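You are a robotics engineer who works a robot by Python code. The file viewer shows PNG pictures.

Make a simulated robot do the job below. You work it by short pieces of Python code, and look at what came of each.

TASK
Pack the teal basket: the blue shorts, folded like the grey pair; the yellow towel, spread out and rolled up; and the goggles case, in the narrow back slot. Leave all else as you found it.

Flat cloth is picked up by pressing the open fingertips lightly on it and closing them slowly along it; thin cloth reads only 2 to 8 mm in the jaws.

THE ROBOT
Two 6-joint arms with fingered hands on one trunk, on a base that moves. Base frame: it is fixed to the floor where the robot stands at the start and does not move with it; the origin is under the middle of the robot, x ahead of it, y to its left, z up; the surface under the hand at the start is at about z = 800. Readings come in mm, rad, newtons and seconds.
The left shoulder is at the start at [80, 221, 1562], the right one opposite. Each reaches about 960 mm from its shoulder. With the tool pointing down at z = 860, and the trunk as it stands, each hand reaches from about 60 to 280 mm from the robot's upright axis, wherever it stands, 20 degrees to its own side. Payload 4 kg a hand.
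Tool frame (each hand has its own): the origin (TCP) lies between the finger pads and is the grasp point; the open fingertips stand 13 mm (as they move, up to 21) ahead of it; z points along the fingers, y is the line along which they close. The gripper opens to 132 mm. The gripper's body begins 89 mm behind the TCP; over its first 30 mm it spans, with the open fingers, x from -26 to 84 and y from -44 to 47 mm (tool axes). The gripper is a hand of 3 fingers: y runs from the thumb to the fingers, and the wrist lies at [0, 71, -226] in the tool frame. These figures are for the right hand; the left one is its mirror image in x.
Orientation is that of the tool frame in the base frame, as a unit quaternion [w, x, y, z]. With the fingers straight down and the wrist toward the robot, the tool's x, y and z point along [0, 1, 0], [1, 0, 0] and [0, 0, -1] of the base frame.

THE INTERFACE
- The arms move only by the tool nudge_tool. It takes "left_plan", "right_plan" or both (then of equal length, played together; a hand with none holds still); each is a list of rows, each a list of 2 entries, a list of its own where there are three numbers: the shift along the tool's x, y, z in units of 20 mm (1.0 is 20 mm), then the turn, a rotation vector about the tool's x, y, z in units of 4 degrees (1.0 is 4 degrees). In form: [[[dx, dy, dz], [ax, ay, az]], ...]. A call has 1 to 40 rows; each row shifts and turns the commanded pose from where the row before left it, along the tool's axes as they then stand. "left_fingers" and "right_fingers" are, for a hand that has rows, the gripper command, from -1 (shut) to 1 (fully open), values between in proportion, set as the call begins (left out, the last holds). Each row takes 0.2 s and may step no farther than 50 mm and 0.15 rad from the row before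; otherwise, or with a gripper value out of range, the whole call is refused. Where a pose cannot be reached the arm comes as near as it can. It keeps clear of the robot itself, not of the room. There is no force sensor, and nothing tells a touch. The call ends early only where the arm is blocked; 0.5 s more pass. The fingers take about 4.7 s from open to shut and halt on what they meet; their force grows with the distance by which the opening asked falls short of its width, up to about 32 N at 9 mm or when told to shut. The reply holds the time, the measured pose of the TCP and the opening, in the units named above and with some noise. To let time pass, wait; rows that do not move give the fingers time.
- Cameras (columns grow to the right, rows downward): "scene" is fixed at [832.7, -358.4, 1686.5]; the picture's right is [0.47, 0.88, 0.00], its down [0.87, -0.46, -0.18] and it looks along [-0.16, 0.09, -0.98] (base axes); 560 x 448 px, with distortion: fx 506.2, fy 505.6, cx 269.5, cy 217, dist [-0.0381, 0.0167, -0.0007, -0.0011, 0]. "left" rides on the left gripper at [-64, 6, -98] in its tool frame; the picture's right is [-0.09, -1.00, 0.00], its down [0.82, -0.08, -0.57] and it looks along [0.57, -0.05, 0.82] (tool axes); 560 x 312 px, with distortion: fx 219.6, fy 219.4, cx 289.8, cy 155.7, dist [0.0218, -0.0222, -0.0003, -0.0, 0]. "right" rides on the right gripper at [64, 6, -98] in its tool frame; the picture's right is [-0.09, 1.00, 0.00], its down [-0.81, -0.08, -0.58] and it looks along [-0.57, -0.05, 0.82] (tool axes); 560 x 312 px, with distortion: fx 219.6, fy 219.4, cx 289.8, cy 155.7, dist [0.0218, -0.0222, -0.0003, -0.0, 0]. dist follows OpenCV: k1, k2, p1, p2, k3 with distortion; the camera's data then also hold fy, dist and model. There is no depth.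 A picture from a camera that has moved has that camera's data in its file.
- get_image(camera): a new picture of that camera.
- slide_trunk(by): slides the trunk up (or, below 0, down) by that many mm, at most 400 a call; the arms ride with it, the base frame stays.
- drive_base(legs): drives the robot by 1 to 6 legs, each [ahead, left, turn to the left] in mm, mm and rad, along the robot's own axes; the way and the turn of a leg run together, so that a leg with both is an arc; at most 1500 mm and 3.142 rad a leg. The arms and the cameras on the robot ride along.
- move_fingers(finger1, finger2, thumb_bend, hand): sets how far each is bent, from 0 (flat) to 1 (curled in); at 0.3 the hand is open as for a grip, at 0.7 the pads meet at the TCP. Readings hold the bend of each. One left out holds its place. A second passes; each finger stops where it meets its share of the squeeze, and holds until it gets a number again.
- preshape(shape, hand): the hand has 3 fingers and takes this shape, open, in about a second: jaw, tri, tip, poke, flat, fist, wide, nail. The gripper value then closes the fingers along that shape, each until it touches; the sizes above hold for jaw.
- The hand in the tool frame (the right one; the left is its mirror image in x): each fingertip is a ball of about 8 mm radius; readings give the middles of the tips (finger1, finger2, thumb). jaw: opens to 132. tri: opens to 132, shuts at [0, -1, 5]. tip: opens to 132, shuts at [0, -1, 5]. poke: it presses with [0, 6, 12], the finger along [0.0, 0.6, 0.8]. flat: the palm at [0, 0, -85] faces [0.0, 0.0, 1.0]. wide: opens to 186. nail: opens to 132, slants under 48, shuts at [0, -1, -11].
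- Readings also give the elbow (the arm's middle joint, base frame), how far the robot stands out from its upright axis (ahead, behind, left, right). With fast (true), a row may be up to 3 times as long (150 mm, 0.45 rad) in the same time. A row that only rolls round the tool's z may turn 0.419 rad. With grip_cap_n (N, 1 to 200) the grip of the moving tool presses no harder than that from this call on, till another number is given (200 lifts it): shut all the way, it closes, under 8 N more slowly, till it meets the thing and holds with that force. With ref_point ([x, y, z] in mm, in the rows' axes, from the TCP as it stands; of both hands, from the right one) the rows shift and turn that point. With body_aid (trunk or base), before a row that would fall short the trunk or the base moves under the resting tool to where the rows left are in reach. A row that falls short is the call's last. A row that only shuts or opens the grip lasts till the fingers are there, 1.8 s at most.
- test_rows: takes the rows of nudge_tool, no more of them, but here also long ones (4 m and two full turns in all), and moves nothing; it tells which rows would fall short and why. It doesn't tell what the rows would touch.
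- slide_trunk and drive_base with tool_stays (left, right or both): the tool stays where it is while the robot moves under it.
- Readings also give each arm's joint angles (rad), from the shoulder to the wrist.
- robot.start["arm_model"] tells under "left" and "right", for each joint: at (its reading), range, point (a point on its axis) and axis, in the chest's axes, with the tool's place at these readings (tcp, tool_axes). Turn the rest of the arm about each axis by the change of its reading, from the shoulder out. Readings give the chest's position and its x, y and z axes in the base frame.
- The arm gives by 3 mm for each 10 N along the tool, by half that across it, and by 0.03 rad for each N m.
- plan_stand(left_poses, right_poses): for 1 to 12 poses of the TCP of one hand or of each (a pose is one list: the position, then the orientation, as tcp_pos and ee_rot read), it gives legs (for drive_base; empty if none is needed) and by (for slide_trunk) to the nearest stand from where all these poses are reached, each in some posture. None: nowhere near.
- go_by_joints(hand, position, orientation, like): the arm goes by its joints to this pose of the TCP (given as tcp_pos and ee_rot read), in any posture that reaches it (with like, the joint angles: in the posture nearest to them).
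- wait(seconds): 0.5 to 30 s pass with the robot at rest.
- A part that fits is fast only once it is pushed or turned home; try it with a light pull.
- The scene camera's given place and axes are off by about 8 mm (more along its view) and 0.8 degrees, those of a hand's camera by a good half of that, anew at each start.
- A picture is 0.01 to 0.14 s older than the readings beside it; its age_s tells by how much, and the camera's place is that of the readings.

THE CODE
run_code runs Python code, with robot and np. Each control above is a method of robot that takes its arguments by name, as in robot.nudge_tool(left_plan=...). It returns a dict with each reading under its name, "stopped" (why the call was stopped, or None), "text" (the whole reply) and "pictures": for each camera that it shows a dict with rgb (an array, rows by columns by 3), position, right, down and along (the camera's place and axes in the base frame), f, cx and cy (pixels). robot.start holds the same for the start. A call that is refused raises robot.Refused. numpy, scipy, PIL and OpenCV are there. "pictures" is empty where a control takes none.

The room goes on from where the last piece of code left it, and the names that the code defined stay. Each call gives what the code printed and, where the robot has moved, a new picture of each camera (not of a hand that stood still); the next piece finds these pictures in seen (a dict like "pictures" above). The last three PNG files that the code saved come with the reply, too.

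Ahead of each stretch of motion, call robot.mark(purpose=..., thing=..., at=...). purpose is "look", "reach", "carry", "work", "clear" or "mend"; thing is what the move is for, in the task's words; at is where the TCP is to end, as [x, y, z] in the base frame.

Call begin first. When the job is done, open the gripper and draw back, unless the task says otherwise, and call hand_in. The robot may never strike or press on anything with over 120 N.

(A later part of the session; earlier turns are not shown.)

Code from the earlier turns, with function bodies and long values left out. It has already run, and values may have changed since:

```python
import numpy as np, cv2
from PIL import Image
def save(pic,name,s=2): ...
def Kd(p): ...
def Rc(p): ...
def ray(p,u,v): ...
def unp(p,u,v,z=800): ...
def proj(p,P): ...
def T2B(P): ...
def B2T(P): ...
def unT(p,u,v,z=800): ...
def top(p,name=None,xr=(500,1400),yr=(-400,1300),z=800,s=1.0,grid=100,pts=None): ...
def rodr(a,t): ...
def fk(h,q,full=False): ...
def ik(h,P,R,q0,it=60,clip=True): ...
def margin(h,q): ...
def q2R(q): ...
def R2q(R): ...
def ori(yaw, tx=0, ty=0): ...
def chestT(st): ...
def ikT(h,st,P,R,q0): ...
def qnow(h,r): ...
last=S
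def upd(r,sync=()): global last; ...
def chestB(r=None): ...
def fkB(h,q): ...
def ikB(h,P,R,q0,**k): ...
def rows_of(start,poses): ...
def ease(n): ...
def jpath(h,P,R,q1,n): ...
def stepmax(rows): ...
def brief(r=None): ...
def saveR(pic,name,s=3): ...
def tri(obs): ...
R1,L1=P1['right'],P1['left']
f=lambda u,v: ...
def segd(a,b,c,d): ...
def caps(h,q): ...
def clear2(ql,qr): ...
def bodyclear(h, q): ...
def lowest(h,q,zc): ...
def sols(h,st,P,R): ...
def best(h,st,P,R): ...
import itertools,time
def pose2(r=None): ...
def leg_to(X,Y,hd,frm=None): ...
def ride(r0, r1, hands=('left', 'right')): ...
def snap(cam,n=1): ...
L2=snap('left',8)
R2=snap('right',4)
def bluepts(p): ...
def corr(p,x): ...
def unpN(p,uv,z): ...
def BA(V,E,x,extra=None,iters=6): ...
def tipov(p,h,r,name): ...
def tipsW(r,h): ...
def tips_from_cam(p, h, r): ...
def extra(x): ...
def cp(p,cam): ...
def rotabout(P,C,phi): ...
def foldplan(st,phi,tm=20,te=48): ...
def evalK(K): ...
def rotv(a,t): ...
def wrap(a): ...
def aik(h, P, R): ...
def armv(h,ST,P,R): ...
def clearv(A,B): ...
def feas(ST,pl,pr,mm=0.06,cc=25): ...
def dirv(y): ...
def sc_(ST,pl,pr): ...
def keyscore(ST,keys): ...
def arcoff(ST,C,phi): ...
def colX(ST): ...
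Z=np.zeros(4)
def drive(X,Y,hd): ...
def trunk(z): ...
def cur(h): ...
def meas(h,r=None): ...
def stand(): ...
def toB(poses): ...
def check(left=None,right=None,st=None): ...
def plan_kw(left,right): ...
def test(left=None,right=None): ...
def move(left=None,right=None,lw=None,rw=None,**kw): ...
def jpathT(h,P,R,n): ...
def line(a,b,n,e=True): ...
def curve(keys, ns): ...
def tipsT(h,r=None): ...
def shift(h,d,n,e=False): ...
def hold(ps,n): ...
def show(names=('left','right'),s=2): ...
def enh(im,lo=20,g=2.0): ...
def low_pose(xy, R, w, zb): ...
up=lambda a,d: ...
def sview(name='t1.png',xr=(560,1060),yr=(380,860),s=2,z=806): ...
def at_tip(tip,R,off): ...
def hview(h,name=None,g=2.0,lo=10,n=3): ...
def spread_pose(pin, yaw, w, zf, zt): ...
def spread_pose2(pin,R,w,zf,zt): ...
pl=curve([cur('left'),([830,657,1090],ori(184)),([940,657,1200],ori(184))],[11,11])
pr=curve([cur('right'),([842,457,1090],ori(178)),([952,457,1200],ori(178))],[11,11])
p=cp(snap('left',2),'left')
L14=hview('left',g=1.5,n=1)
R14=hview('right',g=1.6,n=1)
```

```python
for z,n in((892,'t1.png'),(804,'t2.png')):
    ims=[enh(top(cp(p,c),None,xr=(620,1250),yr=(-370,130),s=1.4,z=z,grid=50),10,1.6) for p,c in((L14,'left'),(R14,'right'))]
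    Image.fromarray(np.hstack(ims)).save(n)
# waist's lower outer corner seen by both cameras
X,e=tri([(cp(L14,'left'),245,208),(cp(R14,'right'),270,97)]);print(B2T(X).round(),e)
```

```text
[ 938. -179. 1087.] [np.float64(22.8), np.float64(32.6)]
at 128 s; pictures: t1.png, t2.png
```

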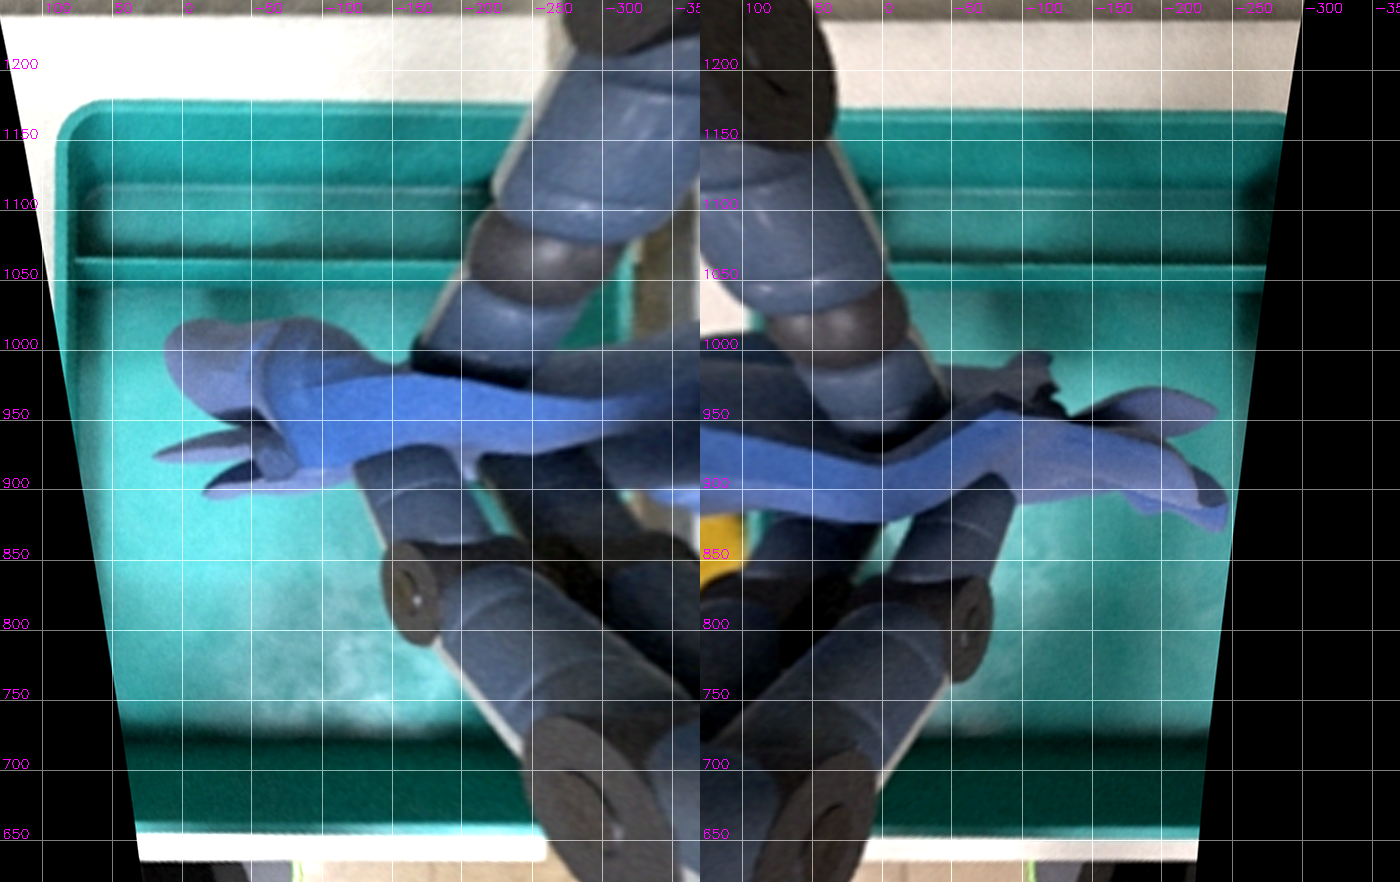

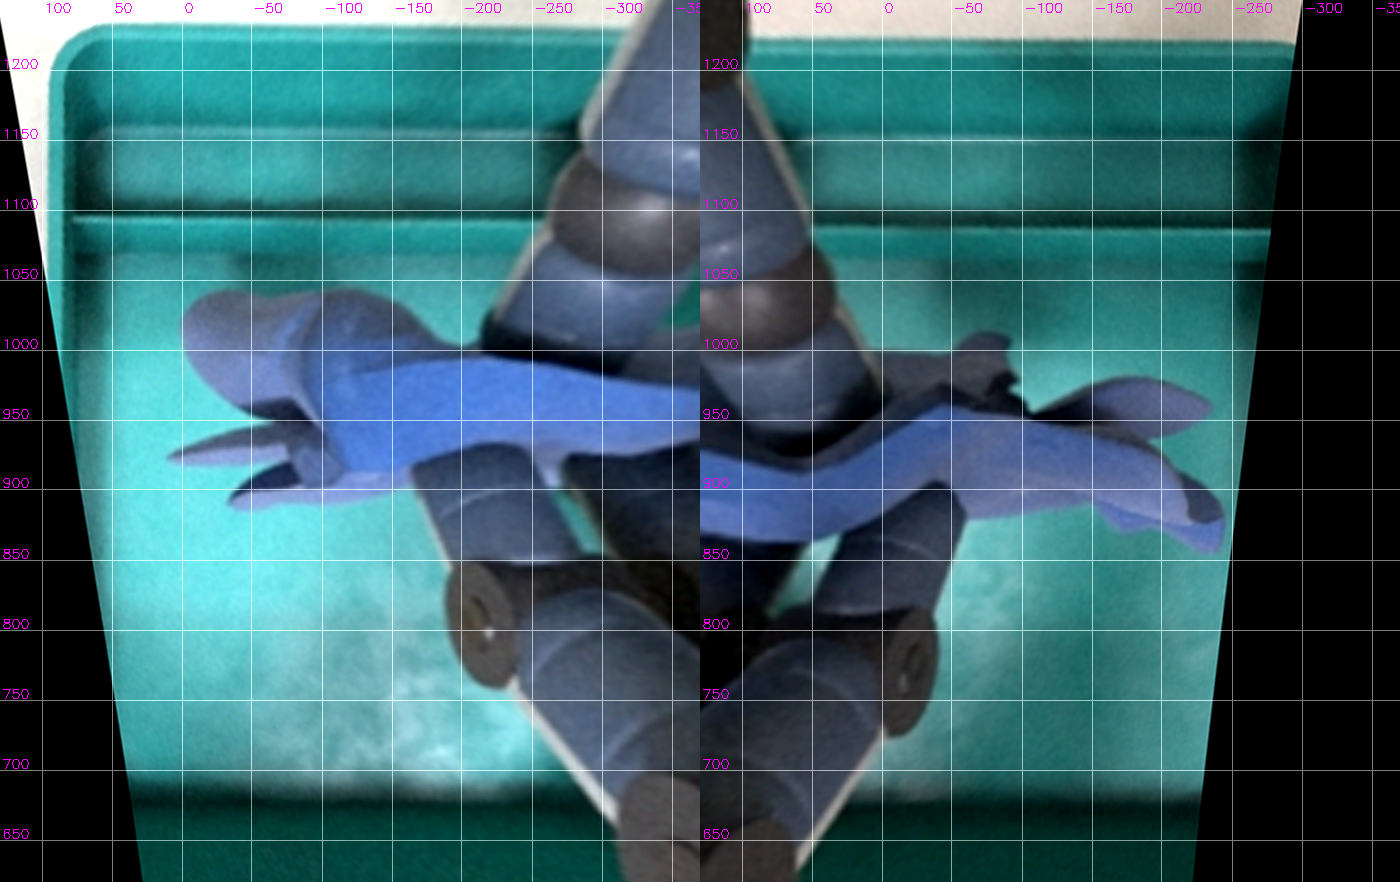

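```python
upd(last,['left','right'])
robot.mark(purpose='carry',thing='blue shorts',at=list(T2B([755,-4,830])))
def both(X,z,t): 
    Rl,Rr=ori(184,0,t),ori(178,0,t)
    return (np.array([X,-4,z],float),Rl),(np.array([X,-203,z])-Rr@[0,12,0],Rr)
k1,k2,k3=both(1000,1075,0),both(985,1038,0),both(870,932,-8)
pl=line(cur('left'),k1[0],12)+curve([k1[0],k2[0],k3[0]],[4,13]);pr=line(cur('right'),k1[1],12)+curve([k1[1],k2[1],k3[1]],[4,13])
check(pl,pr);test(pl,pr)
move(pl,pr);brief()
L15=hview('left',g=1.6,n=2);R15=hview('right',g=1.7,n=2)
```

```text
29 rows arms clear 16@0 | left margin 0.09@0 body 119 low 1081 dq 0.06 step [14.6, 0.011] | right margin 0.05@0 body 125 low 1082 dq 0.07 step [14.6, 0.011]
every row is in reach
t 134.8 stopped None base [86.3, -245.8, -0.872] T [ 253.  -92. 1500.]
left T [869.8  -5.4 932.1] cmd-err [-0.2 -1.4  0.1] 0.2 w 12.3 q [-0.32  0.22  1.48 -0.35 -0.93 -2.66]
right T [ 882.5 -204.1  933.2] cmd-err [ 0.7 -0.7 -0.5] 0.2 w 10.3 q [-0.23  0.22  1.49 -0.25 -0.9  -2.79]
at 135 s; pictures: scene, right, left, l.png, r.png
```

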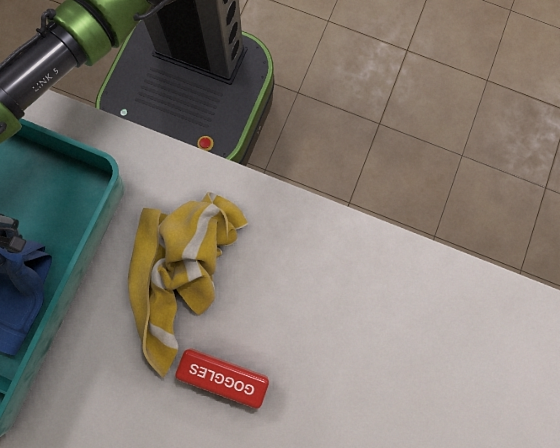

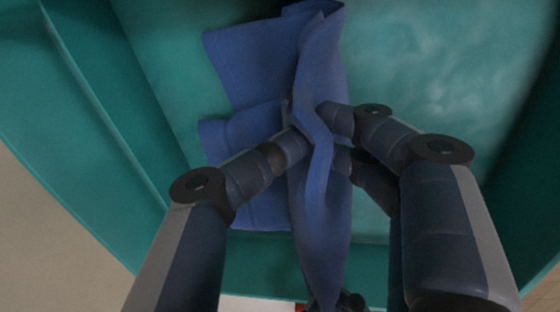

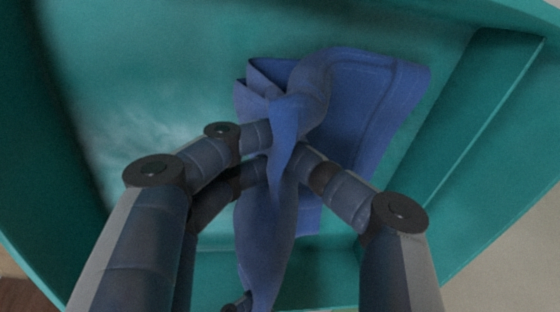

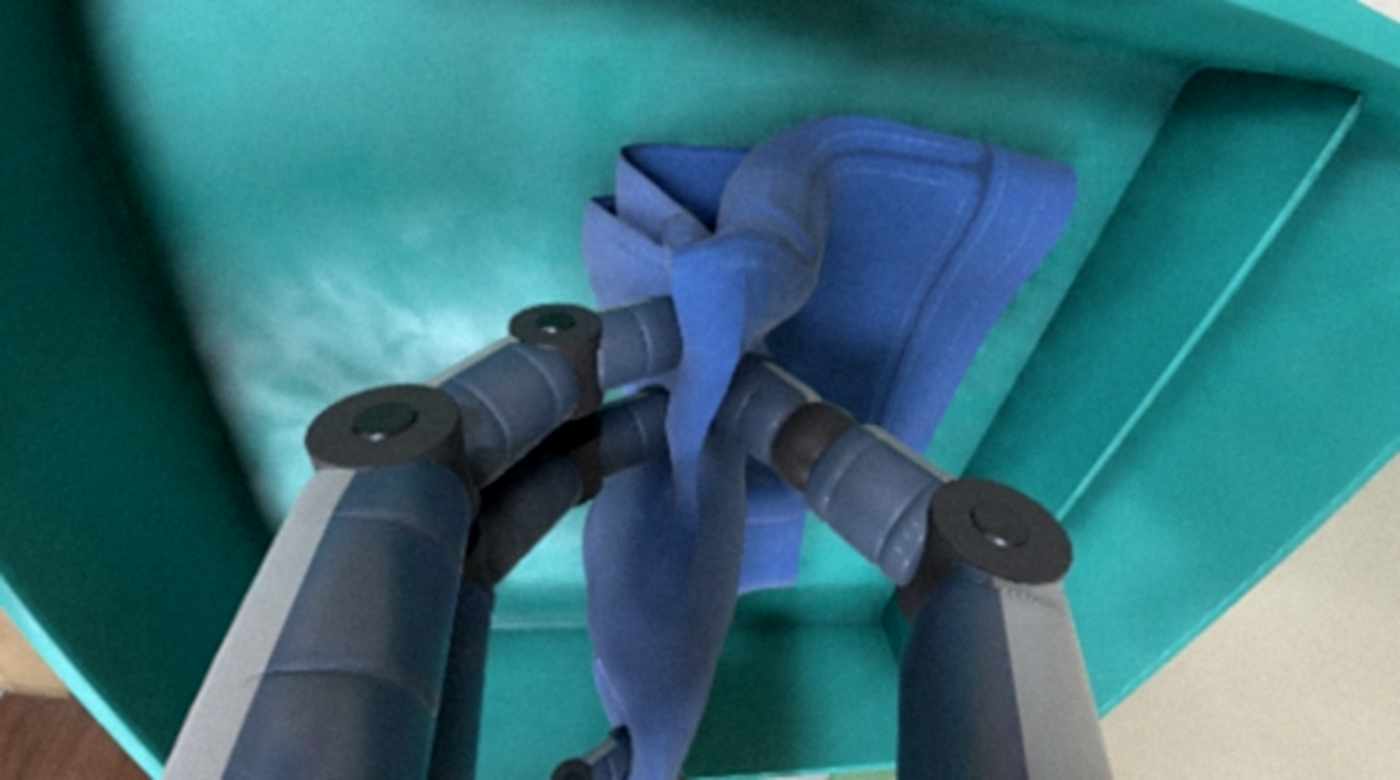

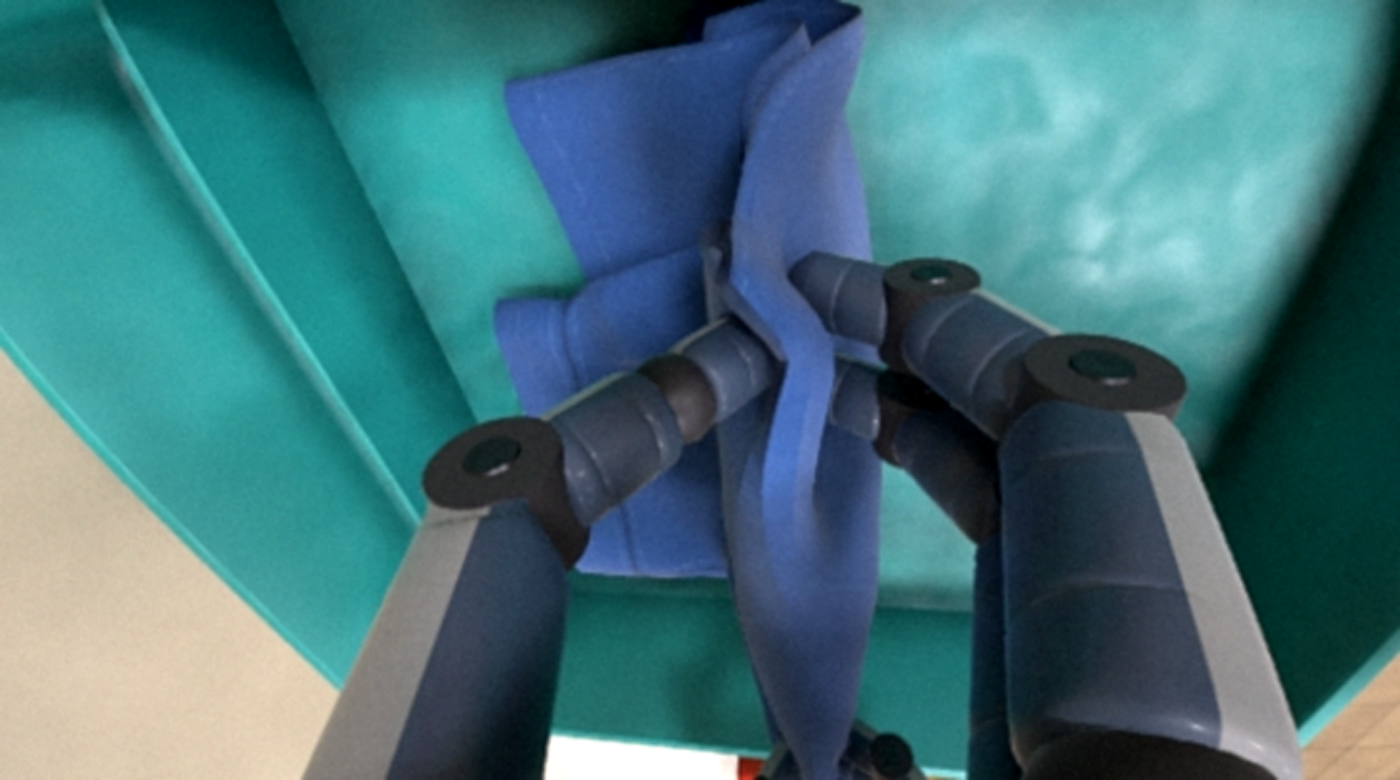

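```python
k4=both(752,832,-24)
pl=line(cur('left'),k4[0],13);pr=line(cur('right'),k4[1],13)
check(pl,pr);test(pl,pr)
for h,k in(('left',k4[0]),('right',k4[1])):
    s=1 if h=='right' else -1
    print(h,[(k[0]+k[1]@np.array(v)).round().tolist() for v in([0,62,-50],[84*s,6,-89],[64*s,25,-85])])
move(pl,pr);brief()
robot.mark(purpose='clear',thing='blue shorts',at=list(T2B([770,-4,950])))
k5,k6,k7=both(757,834,-22),both(752,880,-12),both(790,985,0)
pl=curve([cur('left'),k5[0],k6[0],k7[0]],[5,5,6]);pr=curve([cur('right'),k5[1],k6[1],k7[1]],[5,5,6])
check(pl,pr);move(pl,pr,lw=42,rw=42);brief()
L16=hview('left',g=1.6,n=2);R16=hview('right',g=1.7,n=2)
```

```text
13 rows arms clear 21@0 | left margin 0.35@0 body 57 low 947 dq 0.09 step [14.9, 0.027] | right margin 0.22@0 body 52 low 952 dq 0.10 step [14.7, 0.027]
every row is in reach
left [[675.0, -8.0, 853.0], [705.0, 79.0, 908.0], [691.0, 58.0, 898.0]]
right [[686.0, -201.0, 857.0], [719.0, -287.0, 915.0], [704.0, -267.0, 903.0]]
t 138.7 stopped None base [86.3, -245.8, -0.872] T [ 251.  -92. 1500.]
left T [751.9  -5.5 832.4] cmd-err [-0.1 -1.5  0.4] 0.2 w 12.3 q [-0.49 -0.16  1.51 -1.06 -0.56 -1.87]
right T [ 763.6 -203.5  836.7] cmd-err [ 0.7 -0.1 -0.2] 0.2 w 9.9 q [-0.37 -0.18  1.54 -0.95 -0.45 -2.04]
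16 rows arms clear 19@15 | left margin 0.26@15 body 57 low 948 dq 0.10 step [23.6, 0.035] | right margin 0.16@15 body 52 low 953 dq 0.10 step [23.3, 0.035]
t 142.4 stopped None base [86.3, -245.8, -0.872] T [ 253.  -91. 1500.]
left T [790.   -4.5 985.9] cmd-err [-0.  -0.5  0.9] 0.0 w 41.4 q [-0.35  0.11  1.81 -0.27 -1.27 -2.74]
right T [ 802.4 -203.5  985. ] cmd-err [ 0.4 -0.1  0. ] 0.3 w 41.4 q [-0.26  0.11  1.81 -0.21 -1.24 -2.83]
at 142 s; pictures: scene, right, left, l.png, r.png
```

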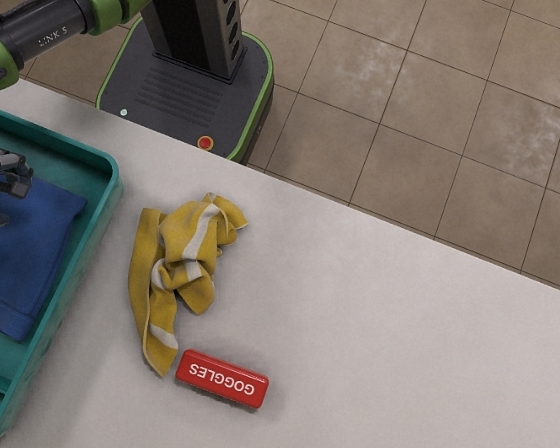

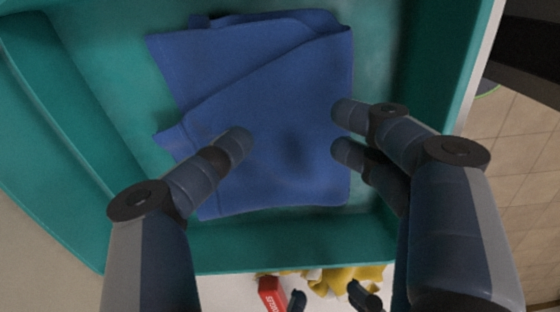

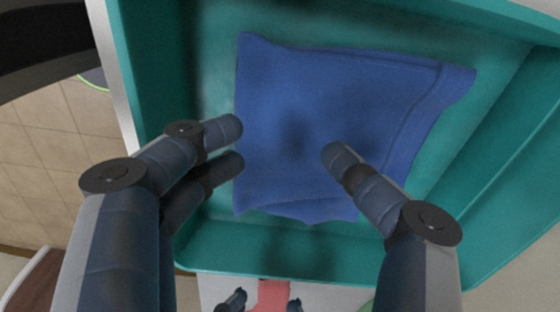

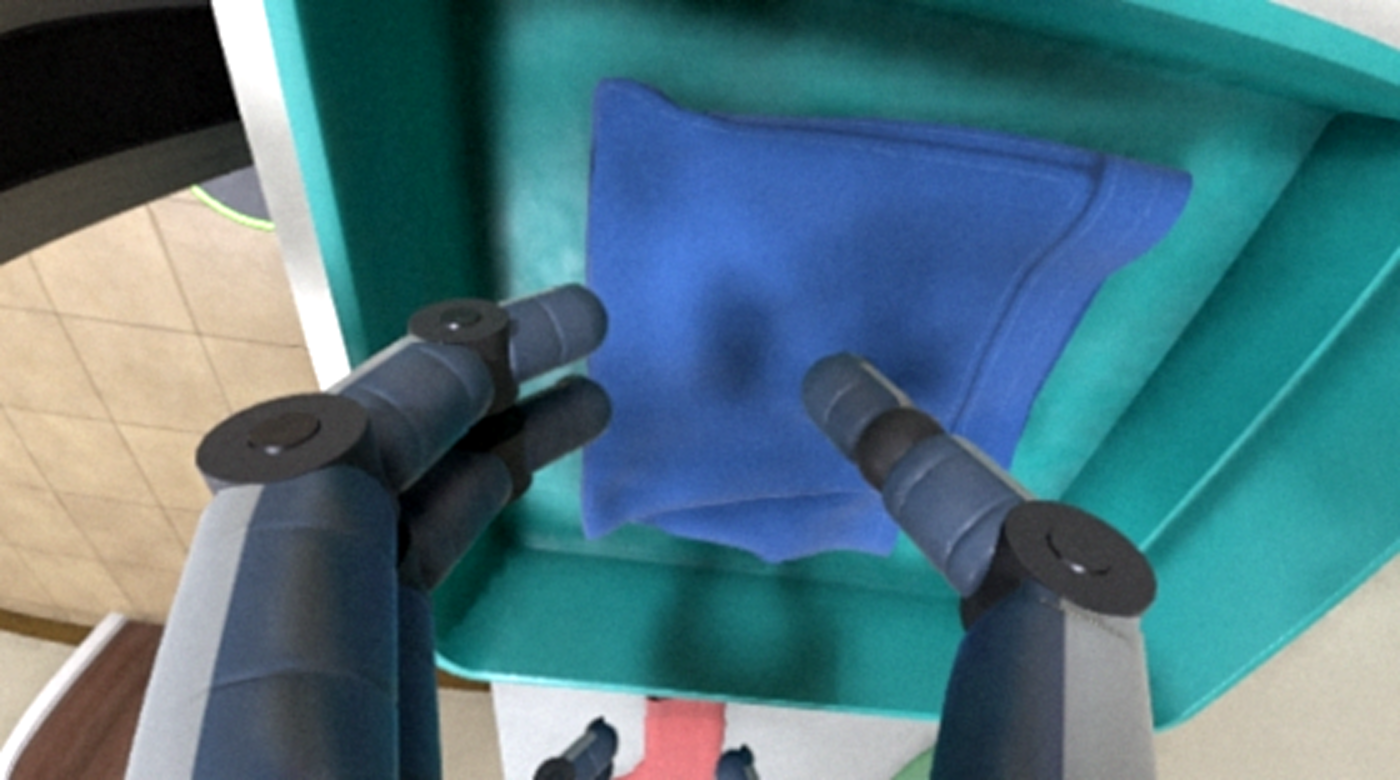

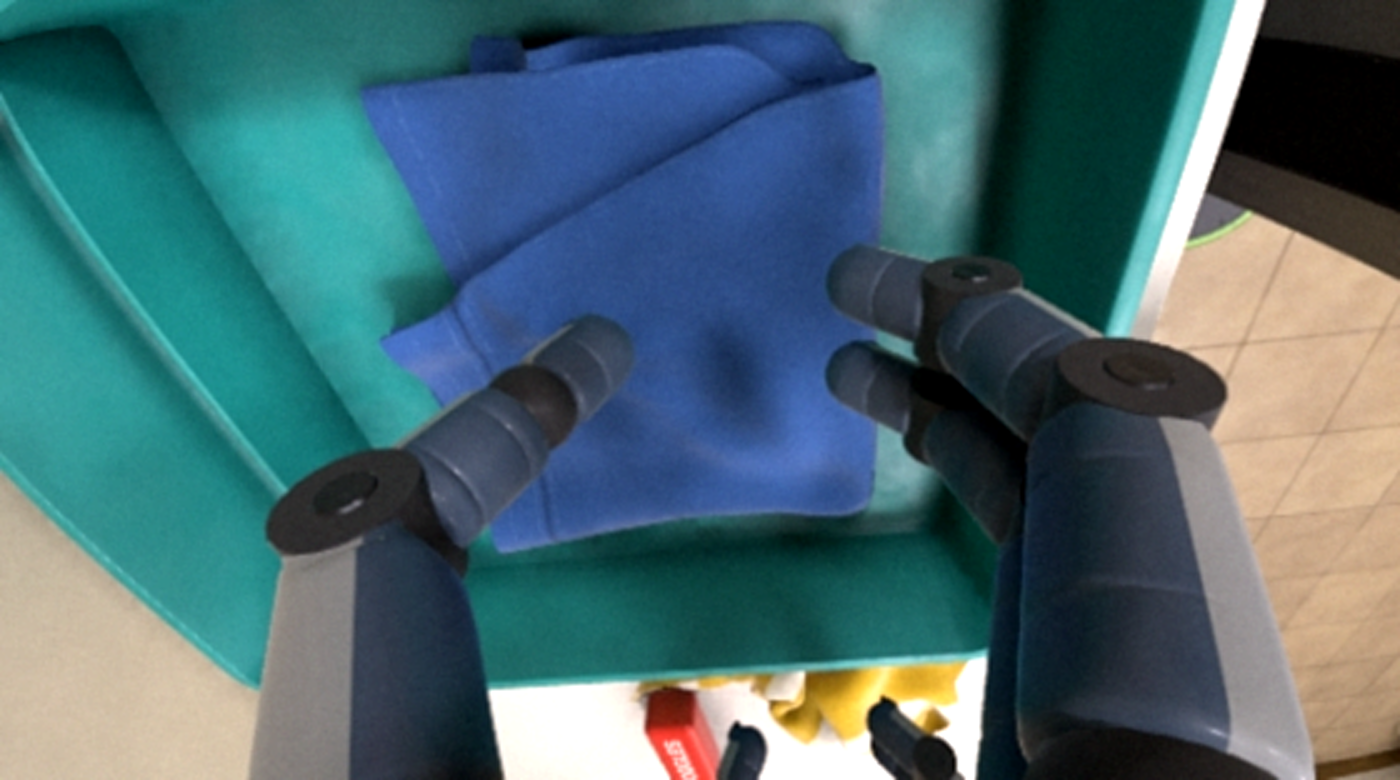

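```python
ims=[enh(top(cp(p,c),None,xr=(660,1080),yr=(-310,90),s=1.6,z=812,grid=50),10,1.7) for p,c in((L16,'left'),(R16,'right'))]
g=enh(top(cp(L2,'left'),None,xr=(900,1320),yr=(1040,1440),s=1.6,z=810,grid=50),30,1.7)
Image.fromarray(np.hstack(ims+[g])).save('t1.png')
S3=snap('scene',8)
Image.fromarray(enh(top(cp(S3,'scene'),None,xr=(610,1000),yr=(90,470),s=3,z=815,grid=50),10,1.35)).save('t2.png')
a=enh(top(cp(R1,'right'),None,xr=(610,1000),yr=(90,350),s=2.6,z=815,grid=50),10,1.25)
b=enh(top(cp(R2,'right'),None,xr=(610,1000),yr=(90,350),s=2.6,z=815,grid=50),10,1.4)
Image.fromarray(np.hstack([a,b])).save('t3.png')
```

```text
at 142 s; pictures: t1.png, t2.png, t3.png
```

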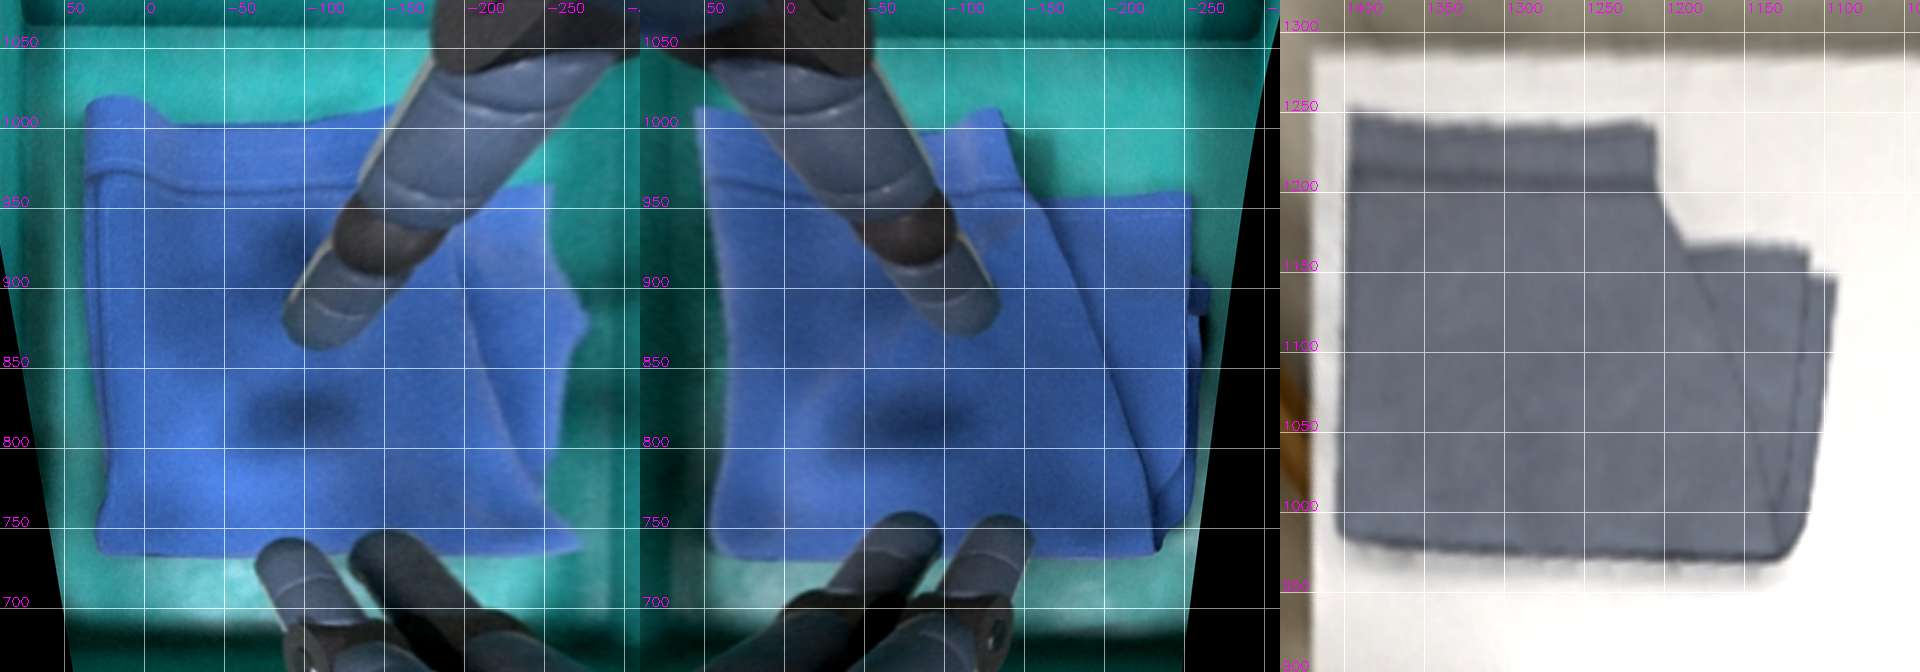

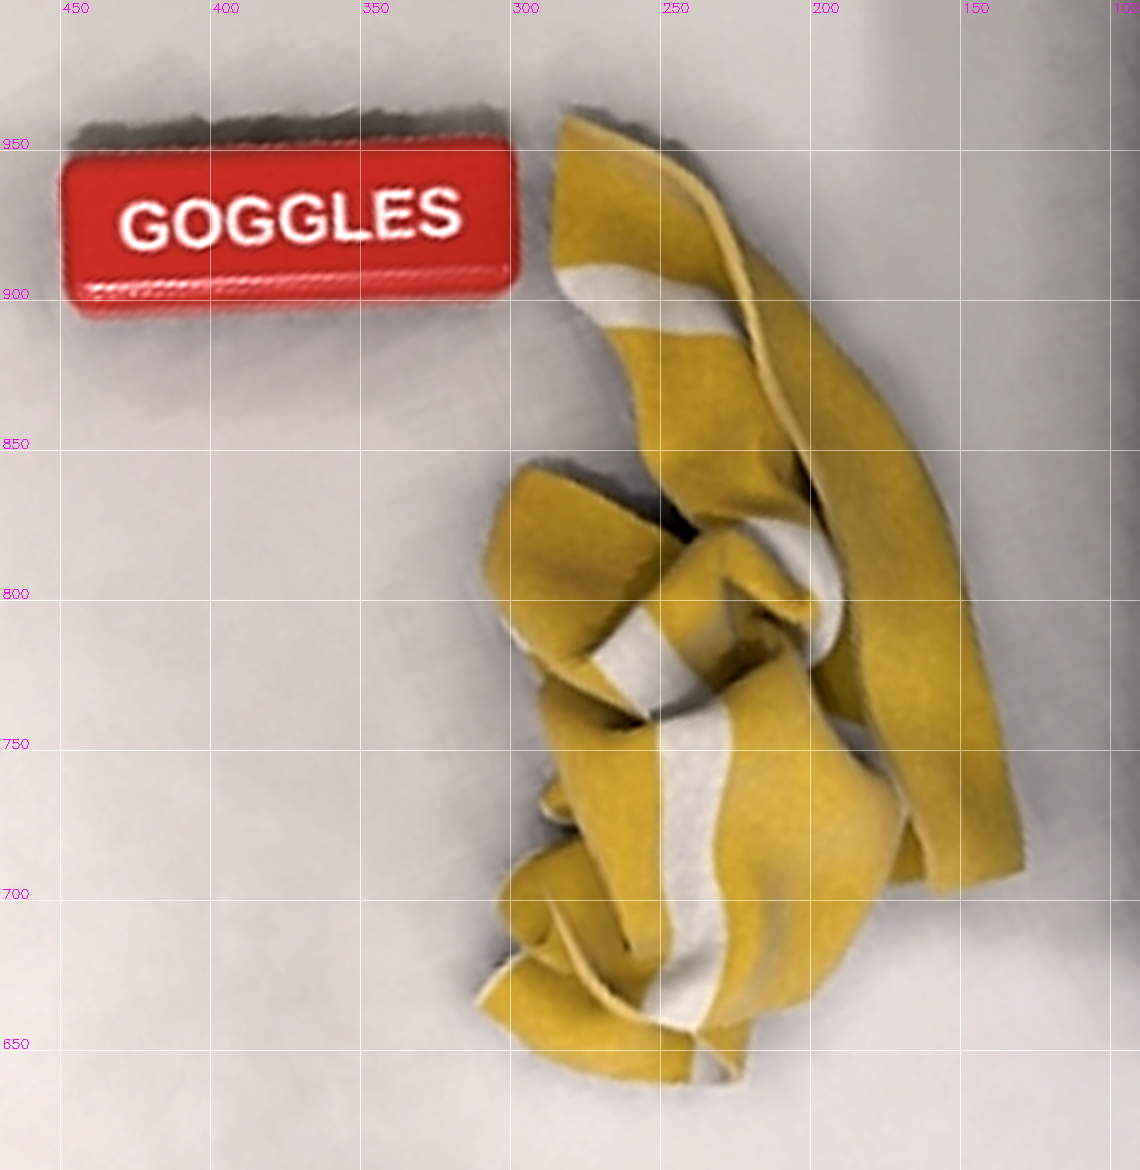

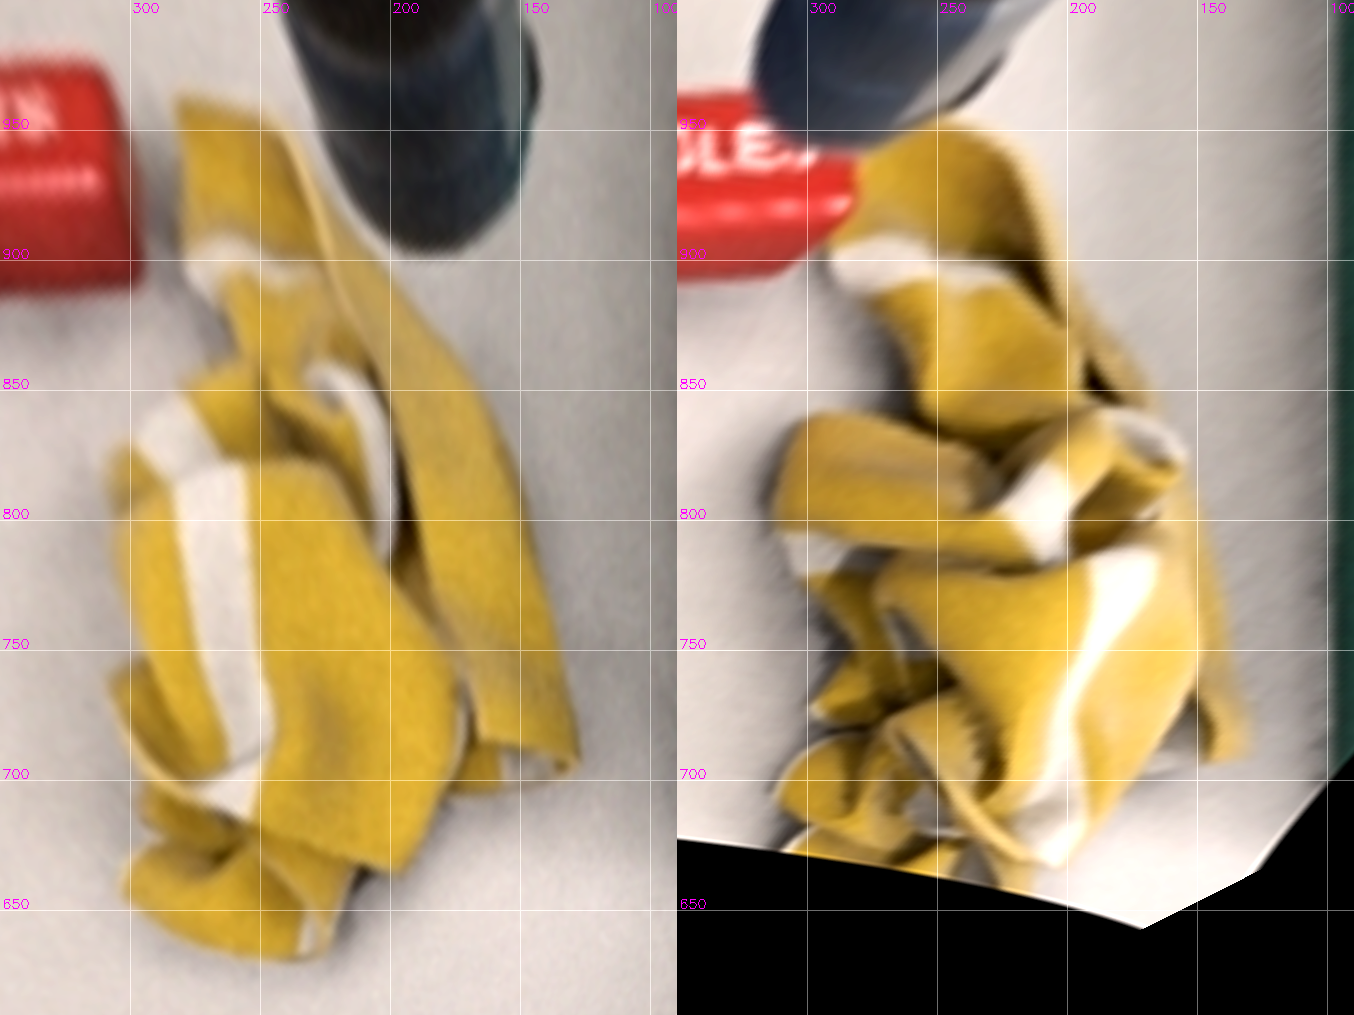

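```python
Ra=snap('right',10);La=snap('left',10)
a=cv2.resize(enh(Ra['rgb'][0:70,130:370],15,2.4),None,fx=7,fy=7,interpolation=cv2.INTER_CUBIC)
b=cv2.resize(enh(R15['rgb'][0:70,160:400],15,2.4),None,fx=7,fy=7,interpolation=cv2.INTER_CUBIC)
Image.fromarray(np.vstack([a,b])).save('t1.png')
a=cv2.resize(enh(La['rgb'][180:245,215:385],15,2.4),None,fx=9,fy=9,interpolation=cv2.INTER_CUBIC);Image.fromarray(a).save('t2.png')
Image.fromarray(enh(top(cp(R15,'right'),None,xr=(820,1080),yr=(-310,-60),s=3,z=808,grid=50),10,2)).save('t3.png')
```

```text
at 142 s; pictures: t1.png, t2.png, t3.png
```

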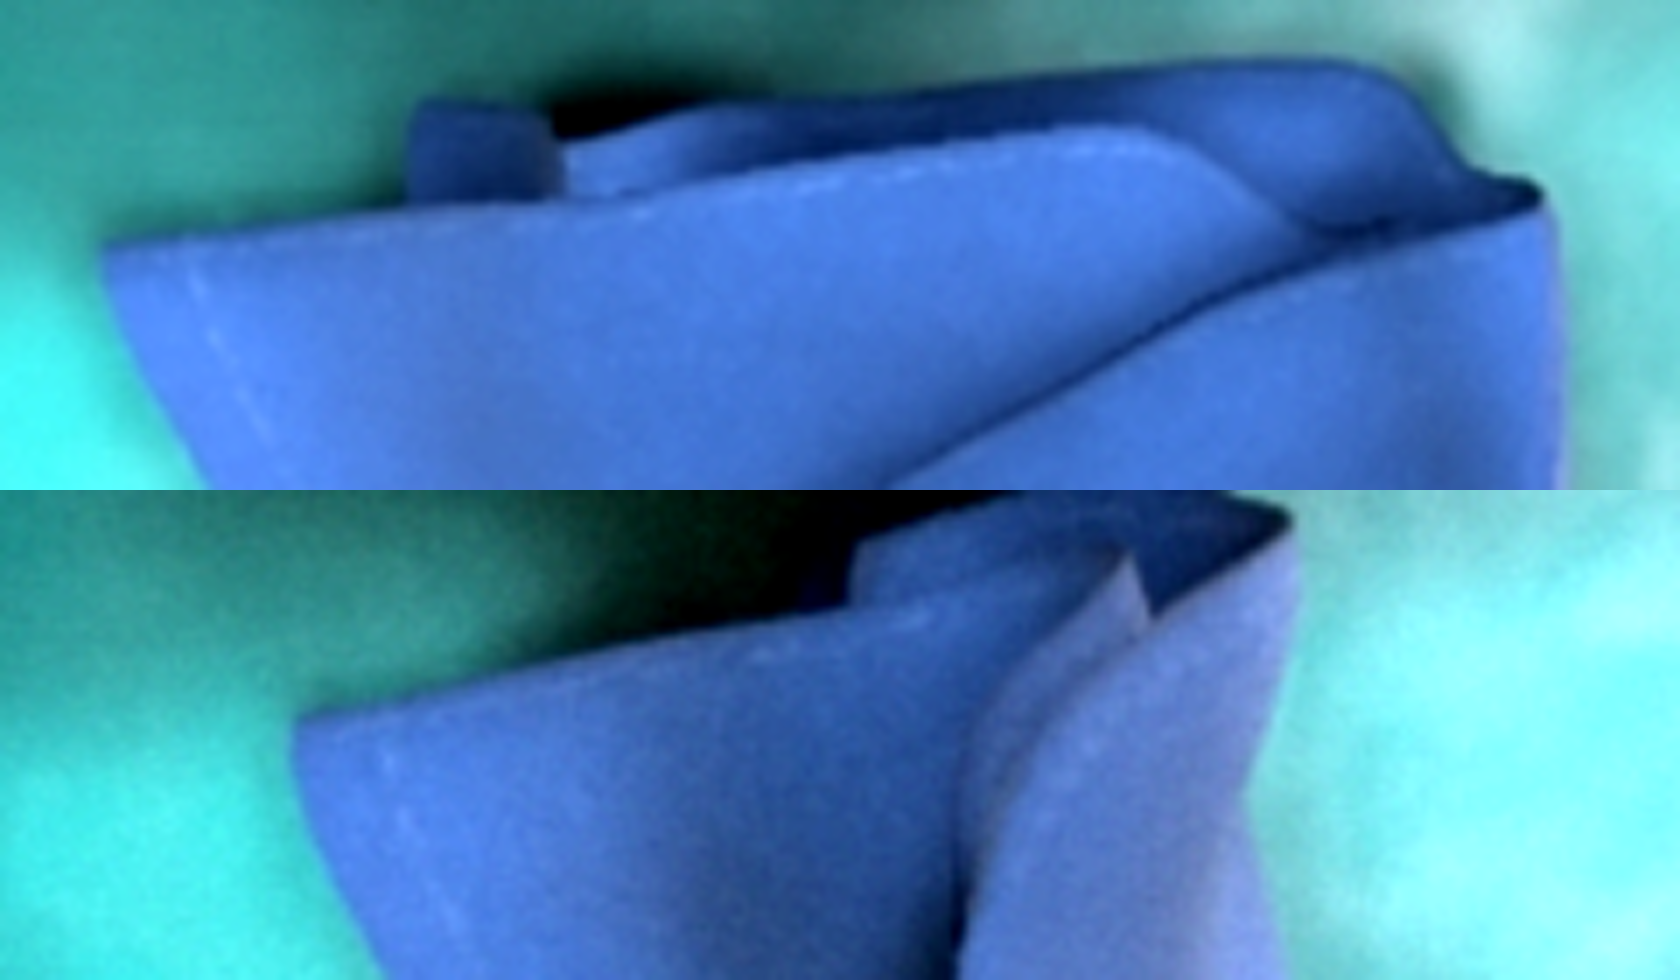

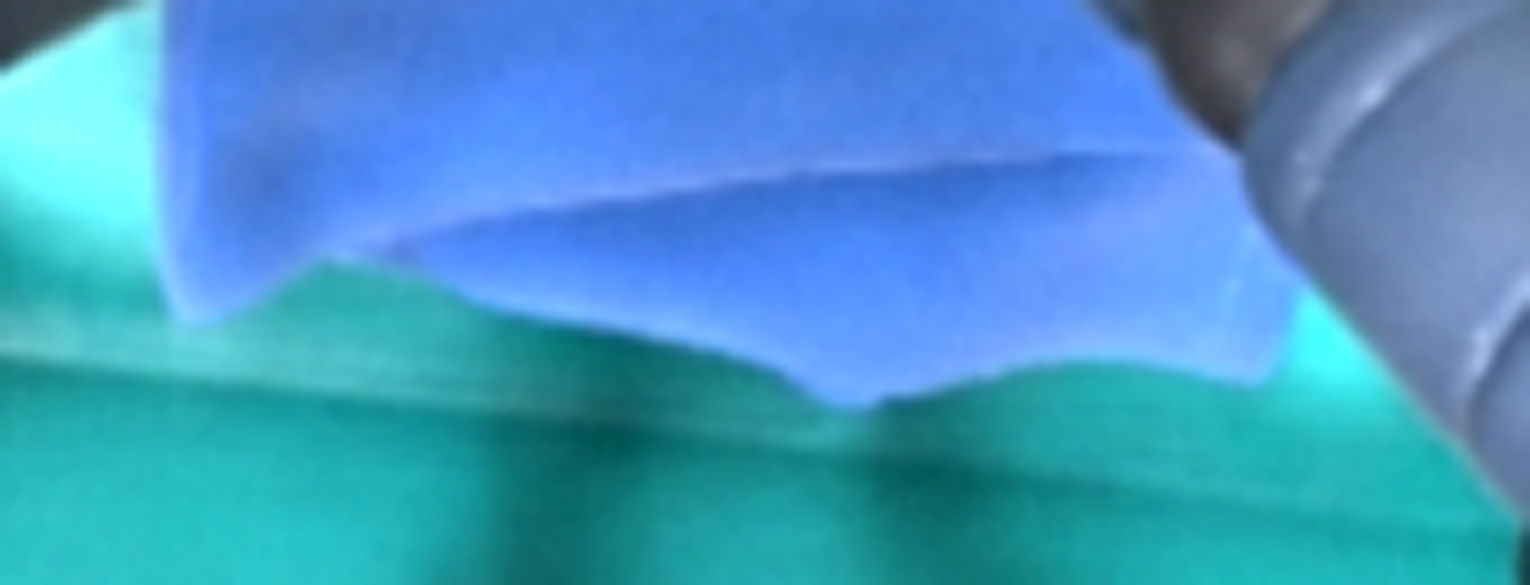

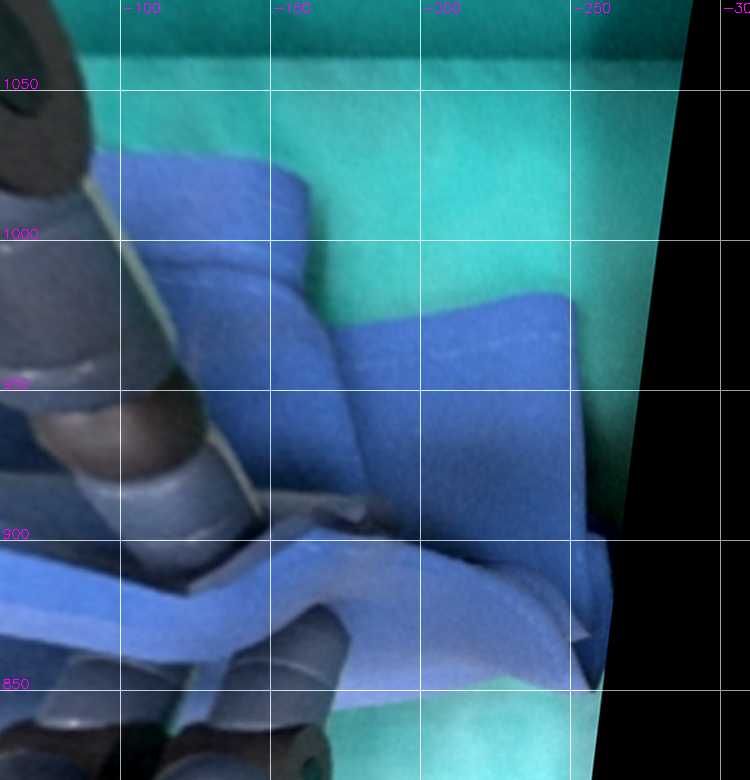

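```python
def px(p,X,Y,z=815): return proj(p,T2B([X,Y,z]))[0]
cs,c1,c2=cp(S3,'scene'),cp(R1,'right'),cp(R2,'right')
for nm,o in dict(A=[(cs,962,282),(c1,965,283)],B=[(cs,703,160),(c1,713,166)],Bfold=[(cs,710,128),(c1,707,127)],top=[(cs,760,251),(c1,820,284),(c2,787,191)]).items():
    X,e=tri([(p,*px(p,a,b)) for p,a,b in o]);print(nm,B2T(X).round(),e)
GR=np.array(list(itertools.product(range(220,421,25),range(100,701,40),range(-60,1,6),(1340,1420,1500))),float)
for ya,yb in itertools.product((180,200,160),(110,130)):
    keys=[(Z,([945,266,815],ori(ya)),([722,148,818],ori(yb))),(Z,([945,266,900],ori(ya)),([722,148,900],ori(yb)))]
    t,det=keyscore(GR,keys);t[colX(GR)>520]=-999
    t[GR[:,3]!=1500]-=10
    i=t.argmax();print(ya,yb,GR[i],det[i].round(),armv('left',GR[i],*keys[0][1])['q'].round(2),armv('right',GR[i],*keys[0][2])['q'].round(2))
```

```text
A [962. 282. 818.] [np.float64(0.1), np.float64(0.1)]
B [704. 165. 829.] [np.float64(0.4), np.float64(0.4)]
Bfold [710. 127. 811.] [np.float64(0.1), np.float64(0.0)]
top [763. 262. 882.] [np.float64(0.6), np.float64(0.3), np.float64(0.6)]
180 110 [ 420.  420.  -24. 1500.] [45. 40.] [[-0.42  0.18  1.21 -0.61 -0.98 -2.06]] [[-0.51 -0.21  1.64 -0.7  -1.31 -1.68]]
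180 130 [ 420.  420.  -24. 1500.] [67. 61.] [[-0.42  0.18  1.21 -0.61 -0.98 -2.06]] [[-0.48 -0.27  1.69 -0.63 -1.06 -2.  ]]
200 110 [ 420.  500.  -30. 1500.] [41. 37.] [[-0.45  0.38  0.92 -0.73 -1.21 -1.58]] [[-0.35 -0.14  1.58 -0.66 -1.14 -1.9 ]]
200 130 [ 420.  500.  -30. 1500.] [61. 58.] [[-0.45  0.38  0.92 -0.73 -1.21 -1.58]] [[-0.3  -0.18  1.62 -0.51 -0.92 -2.29]]
160 110 [ 420.  380.  -12. 1500.] [55. 50.] [[-0.51  0.2   1.18 -0.34 -0.75 -2.6 ]] [[-0.47 -0.31  1.73 -0.71 -1.4  -1.54]]
160 130 [ 395.  420.  -18. 1500.] [75. 72.] [[-0.44  0.27  1.09 -0.38 -0.74 -2.54]] [[-0.37 -0.26  1.69 -0.63 -1.06 -2.  ]]
at 142 s; pictures: none, as the robot has not moved
```

```python
robot.mark(purpose='reach',thing='yellow towel',at=list(T2B([945,266,818])))
drive(390,420,-22);upd(last,['left','right']);brief();print(pose2())
L17=hview('left',g=1.3,n=3);R17=hview('right',g=1.4,n=3)
```

```text
t 145.7 stopped None base [571.0, -29.2, -1.24] T [ 391.  417. 1500.]
left T [923.6 301.3 985.7] cmd-err [0. 0. 0.] 0.0 w 41.4 q [-0.35  0.11  1.81 -0.27 -1.27 -2.74]
right T [862.3 111.3 984.5] cmd-err [0. 0. 0.] 0.0 w 41.4 q [-0.26  0.11  1.81 -0.21 -1.24 -2.83]
(np.float64(388.6689620589959), np.float64(419.32097244471663), np.float64(-20.94676659622208))
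at 146 s; pictures: scene, right, left, l.png, r.png
```

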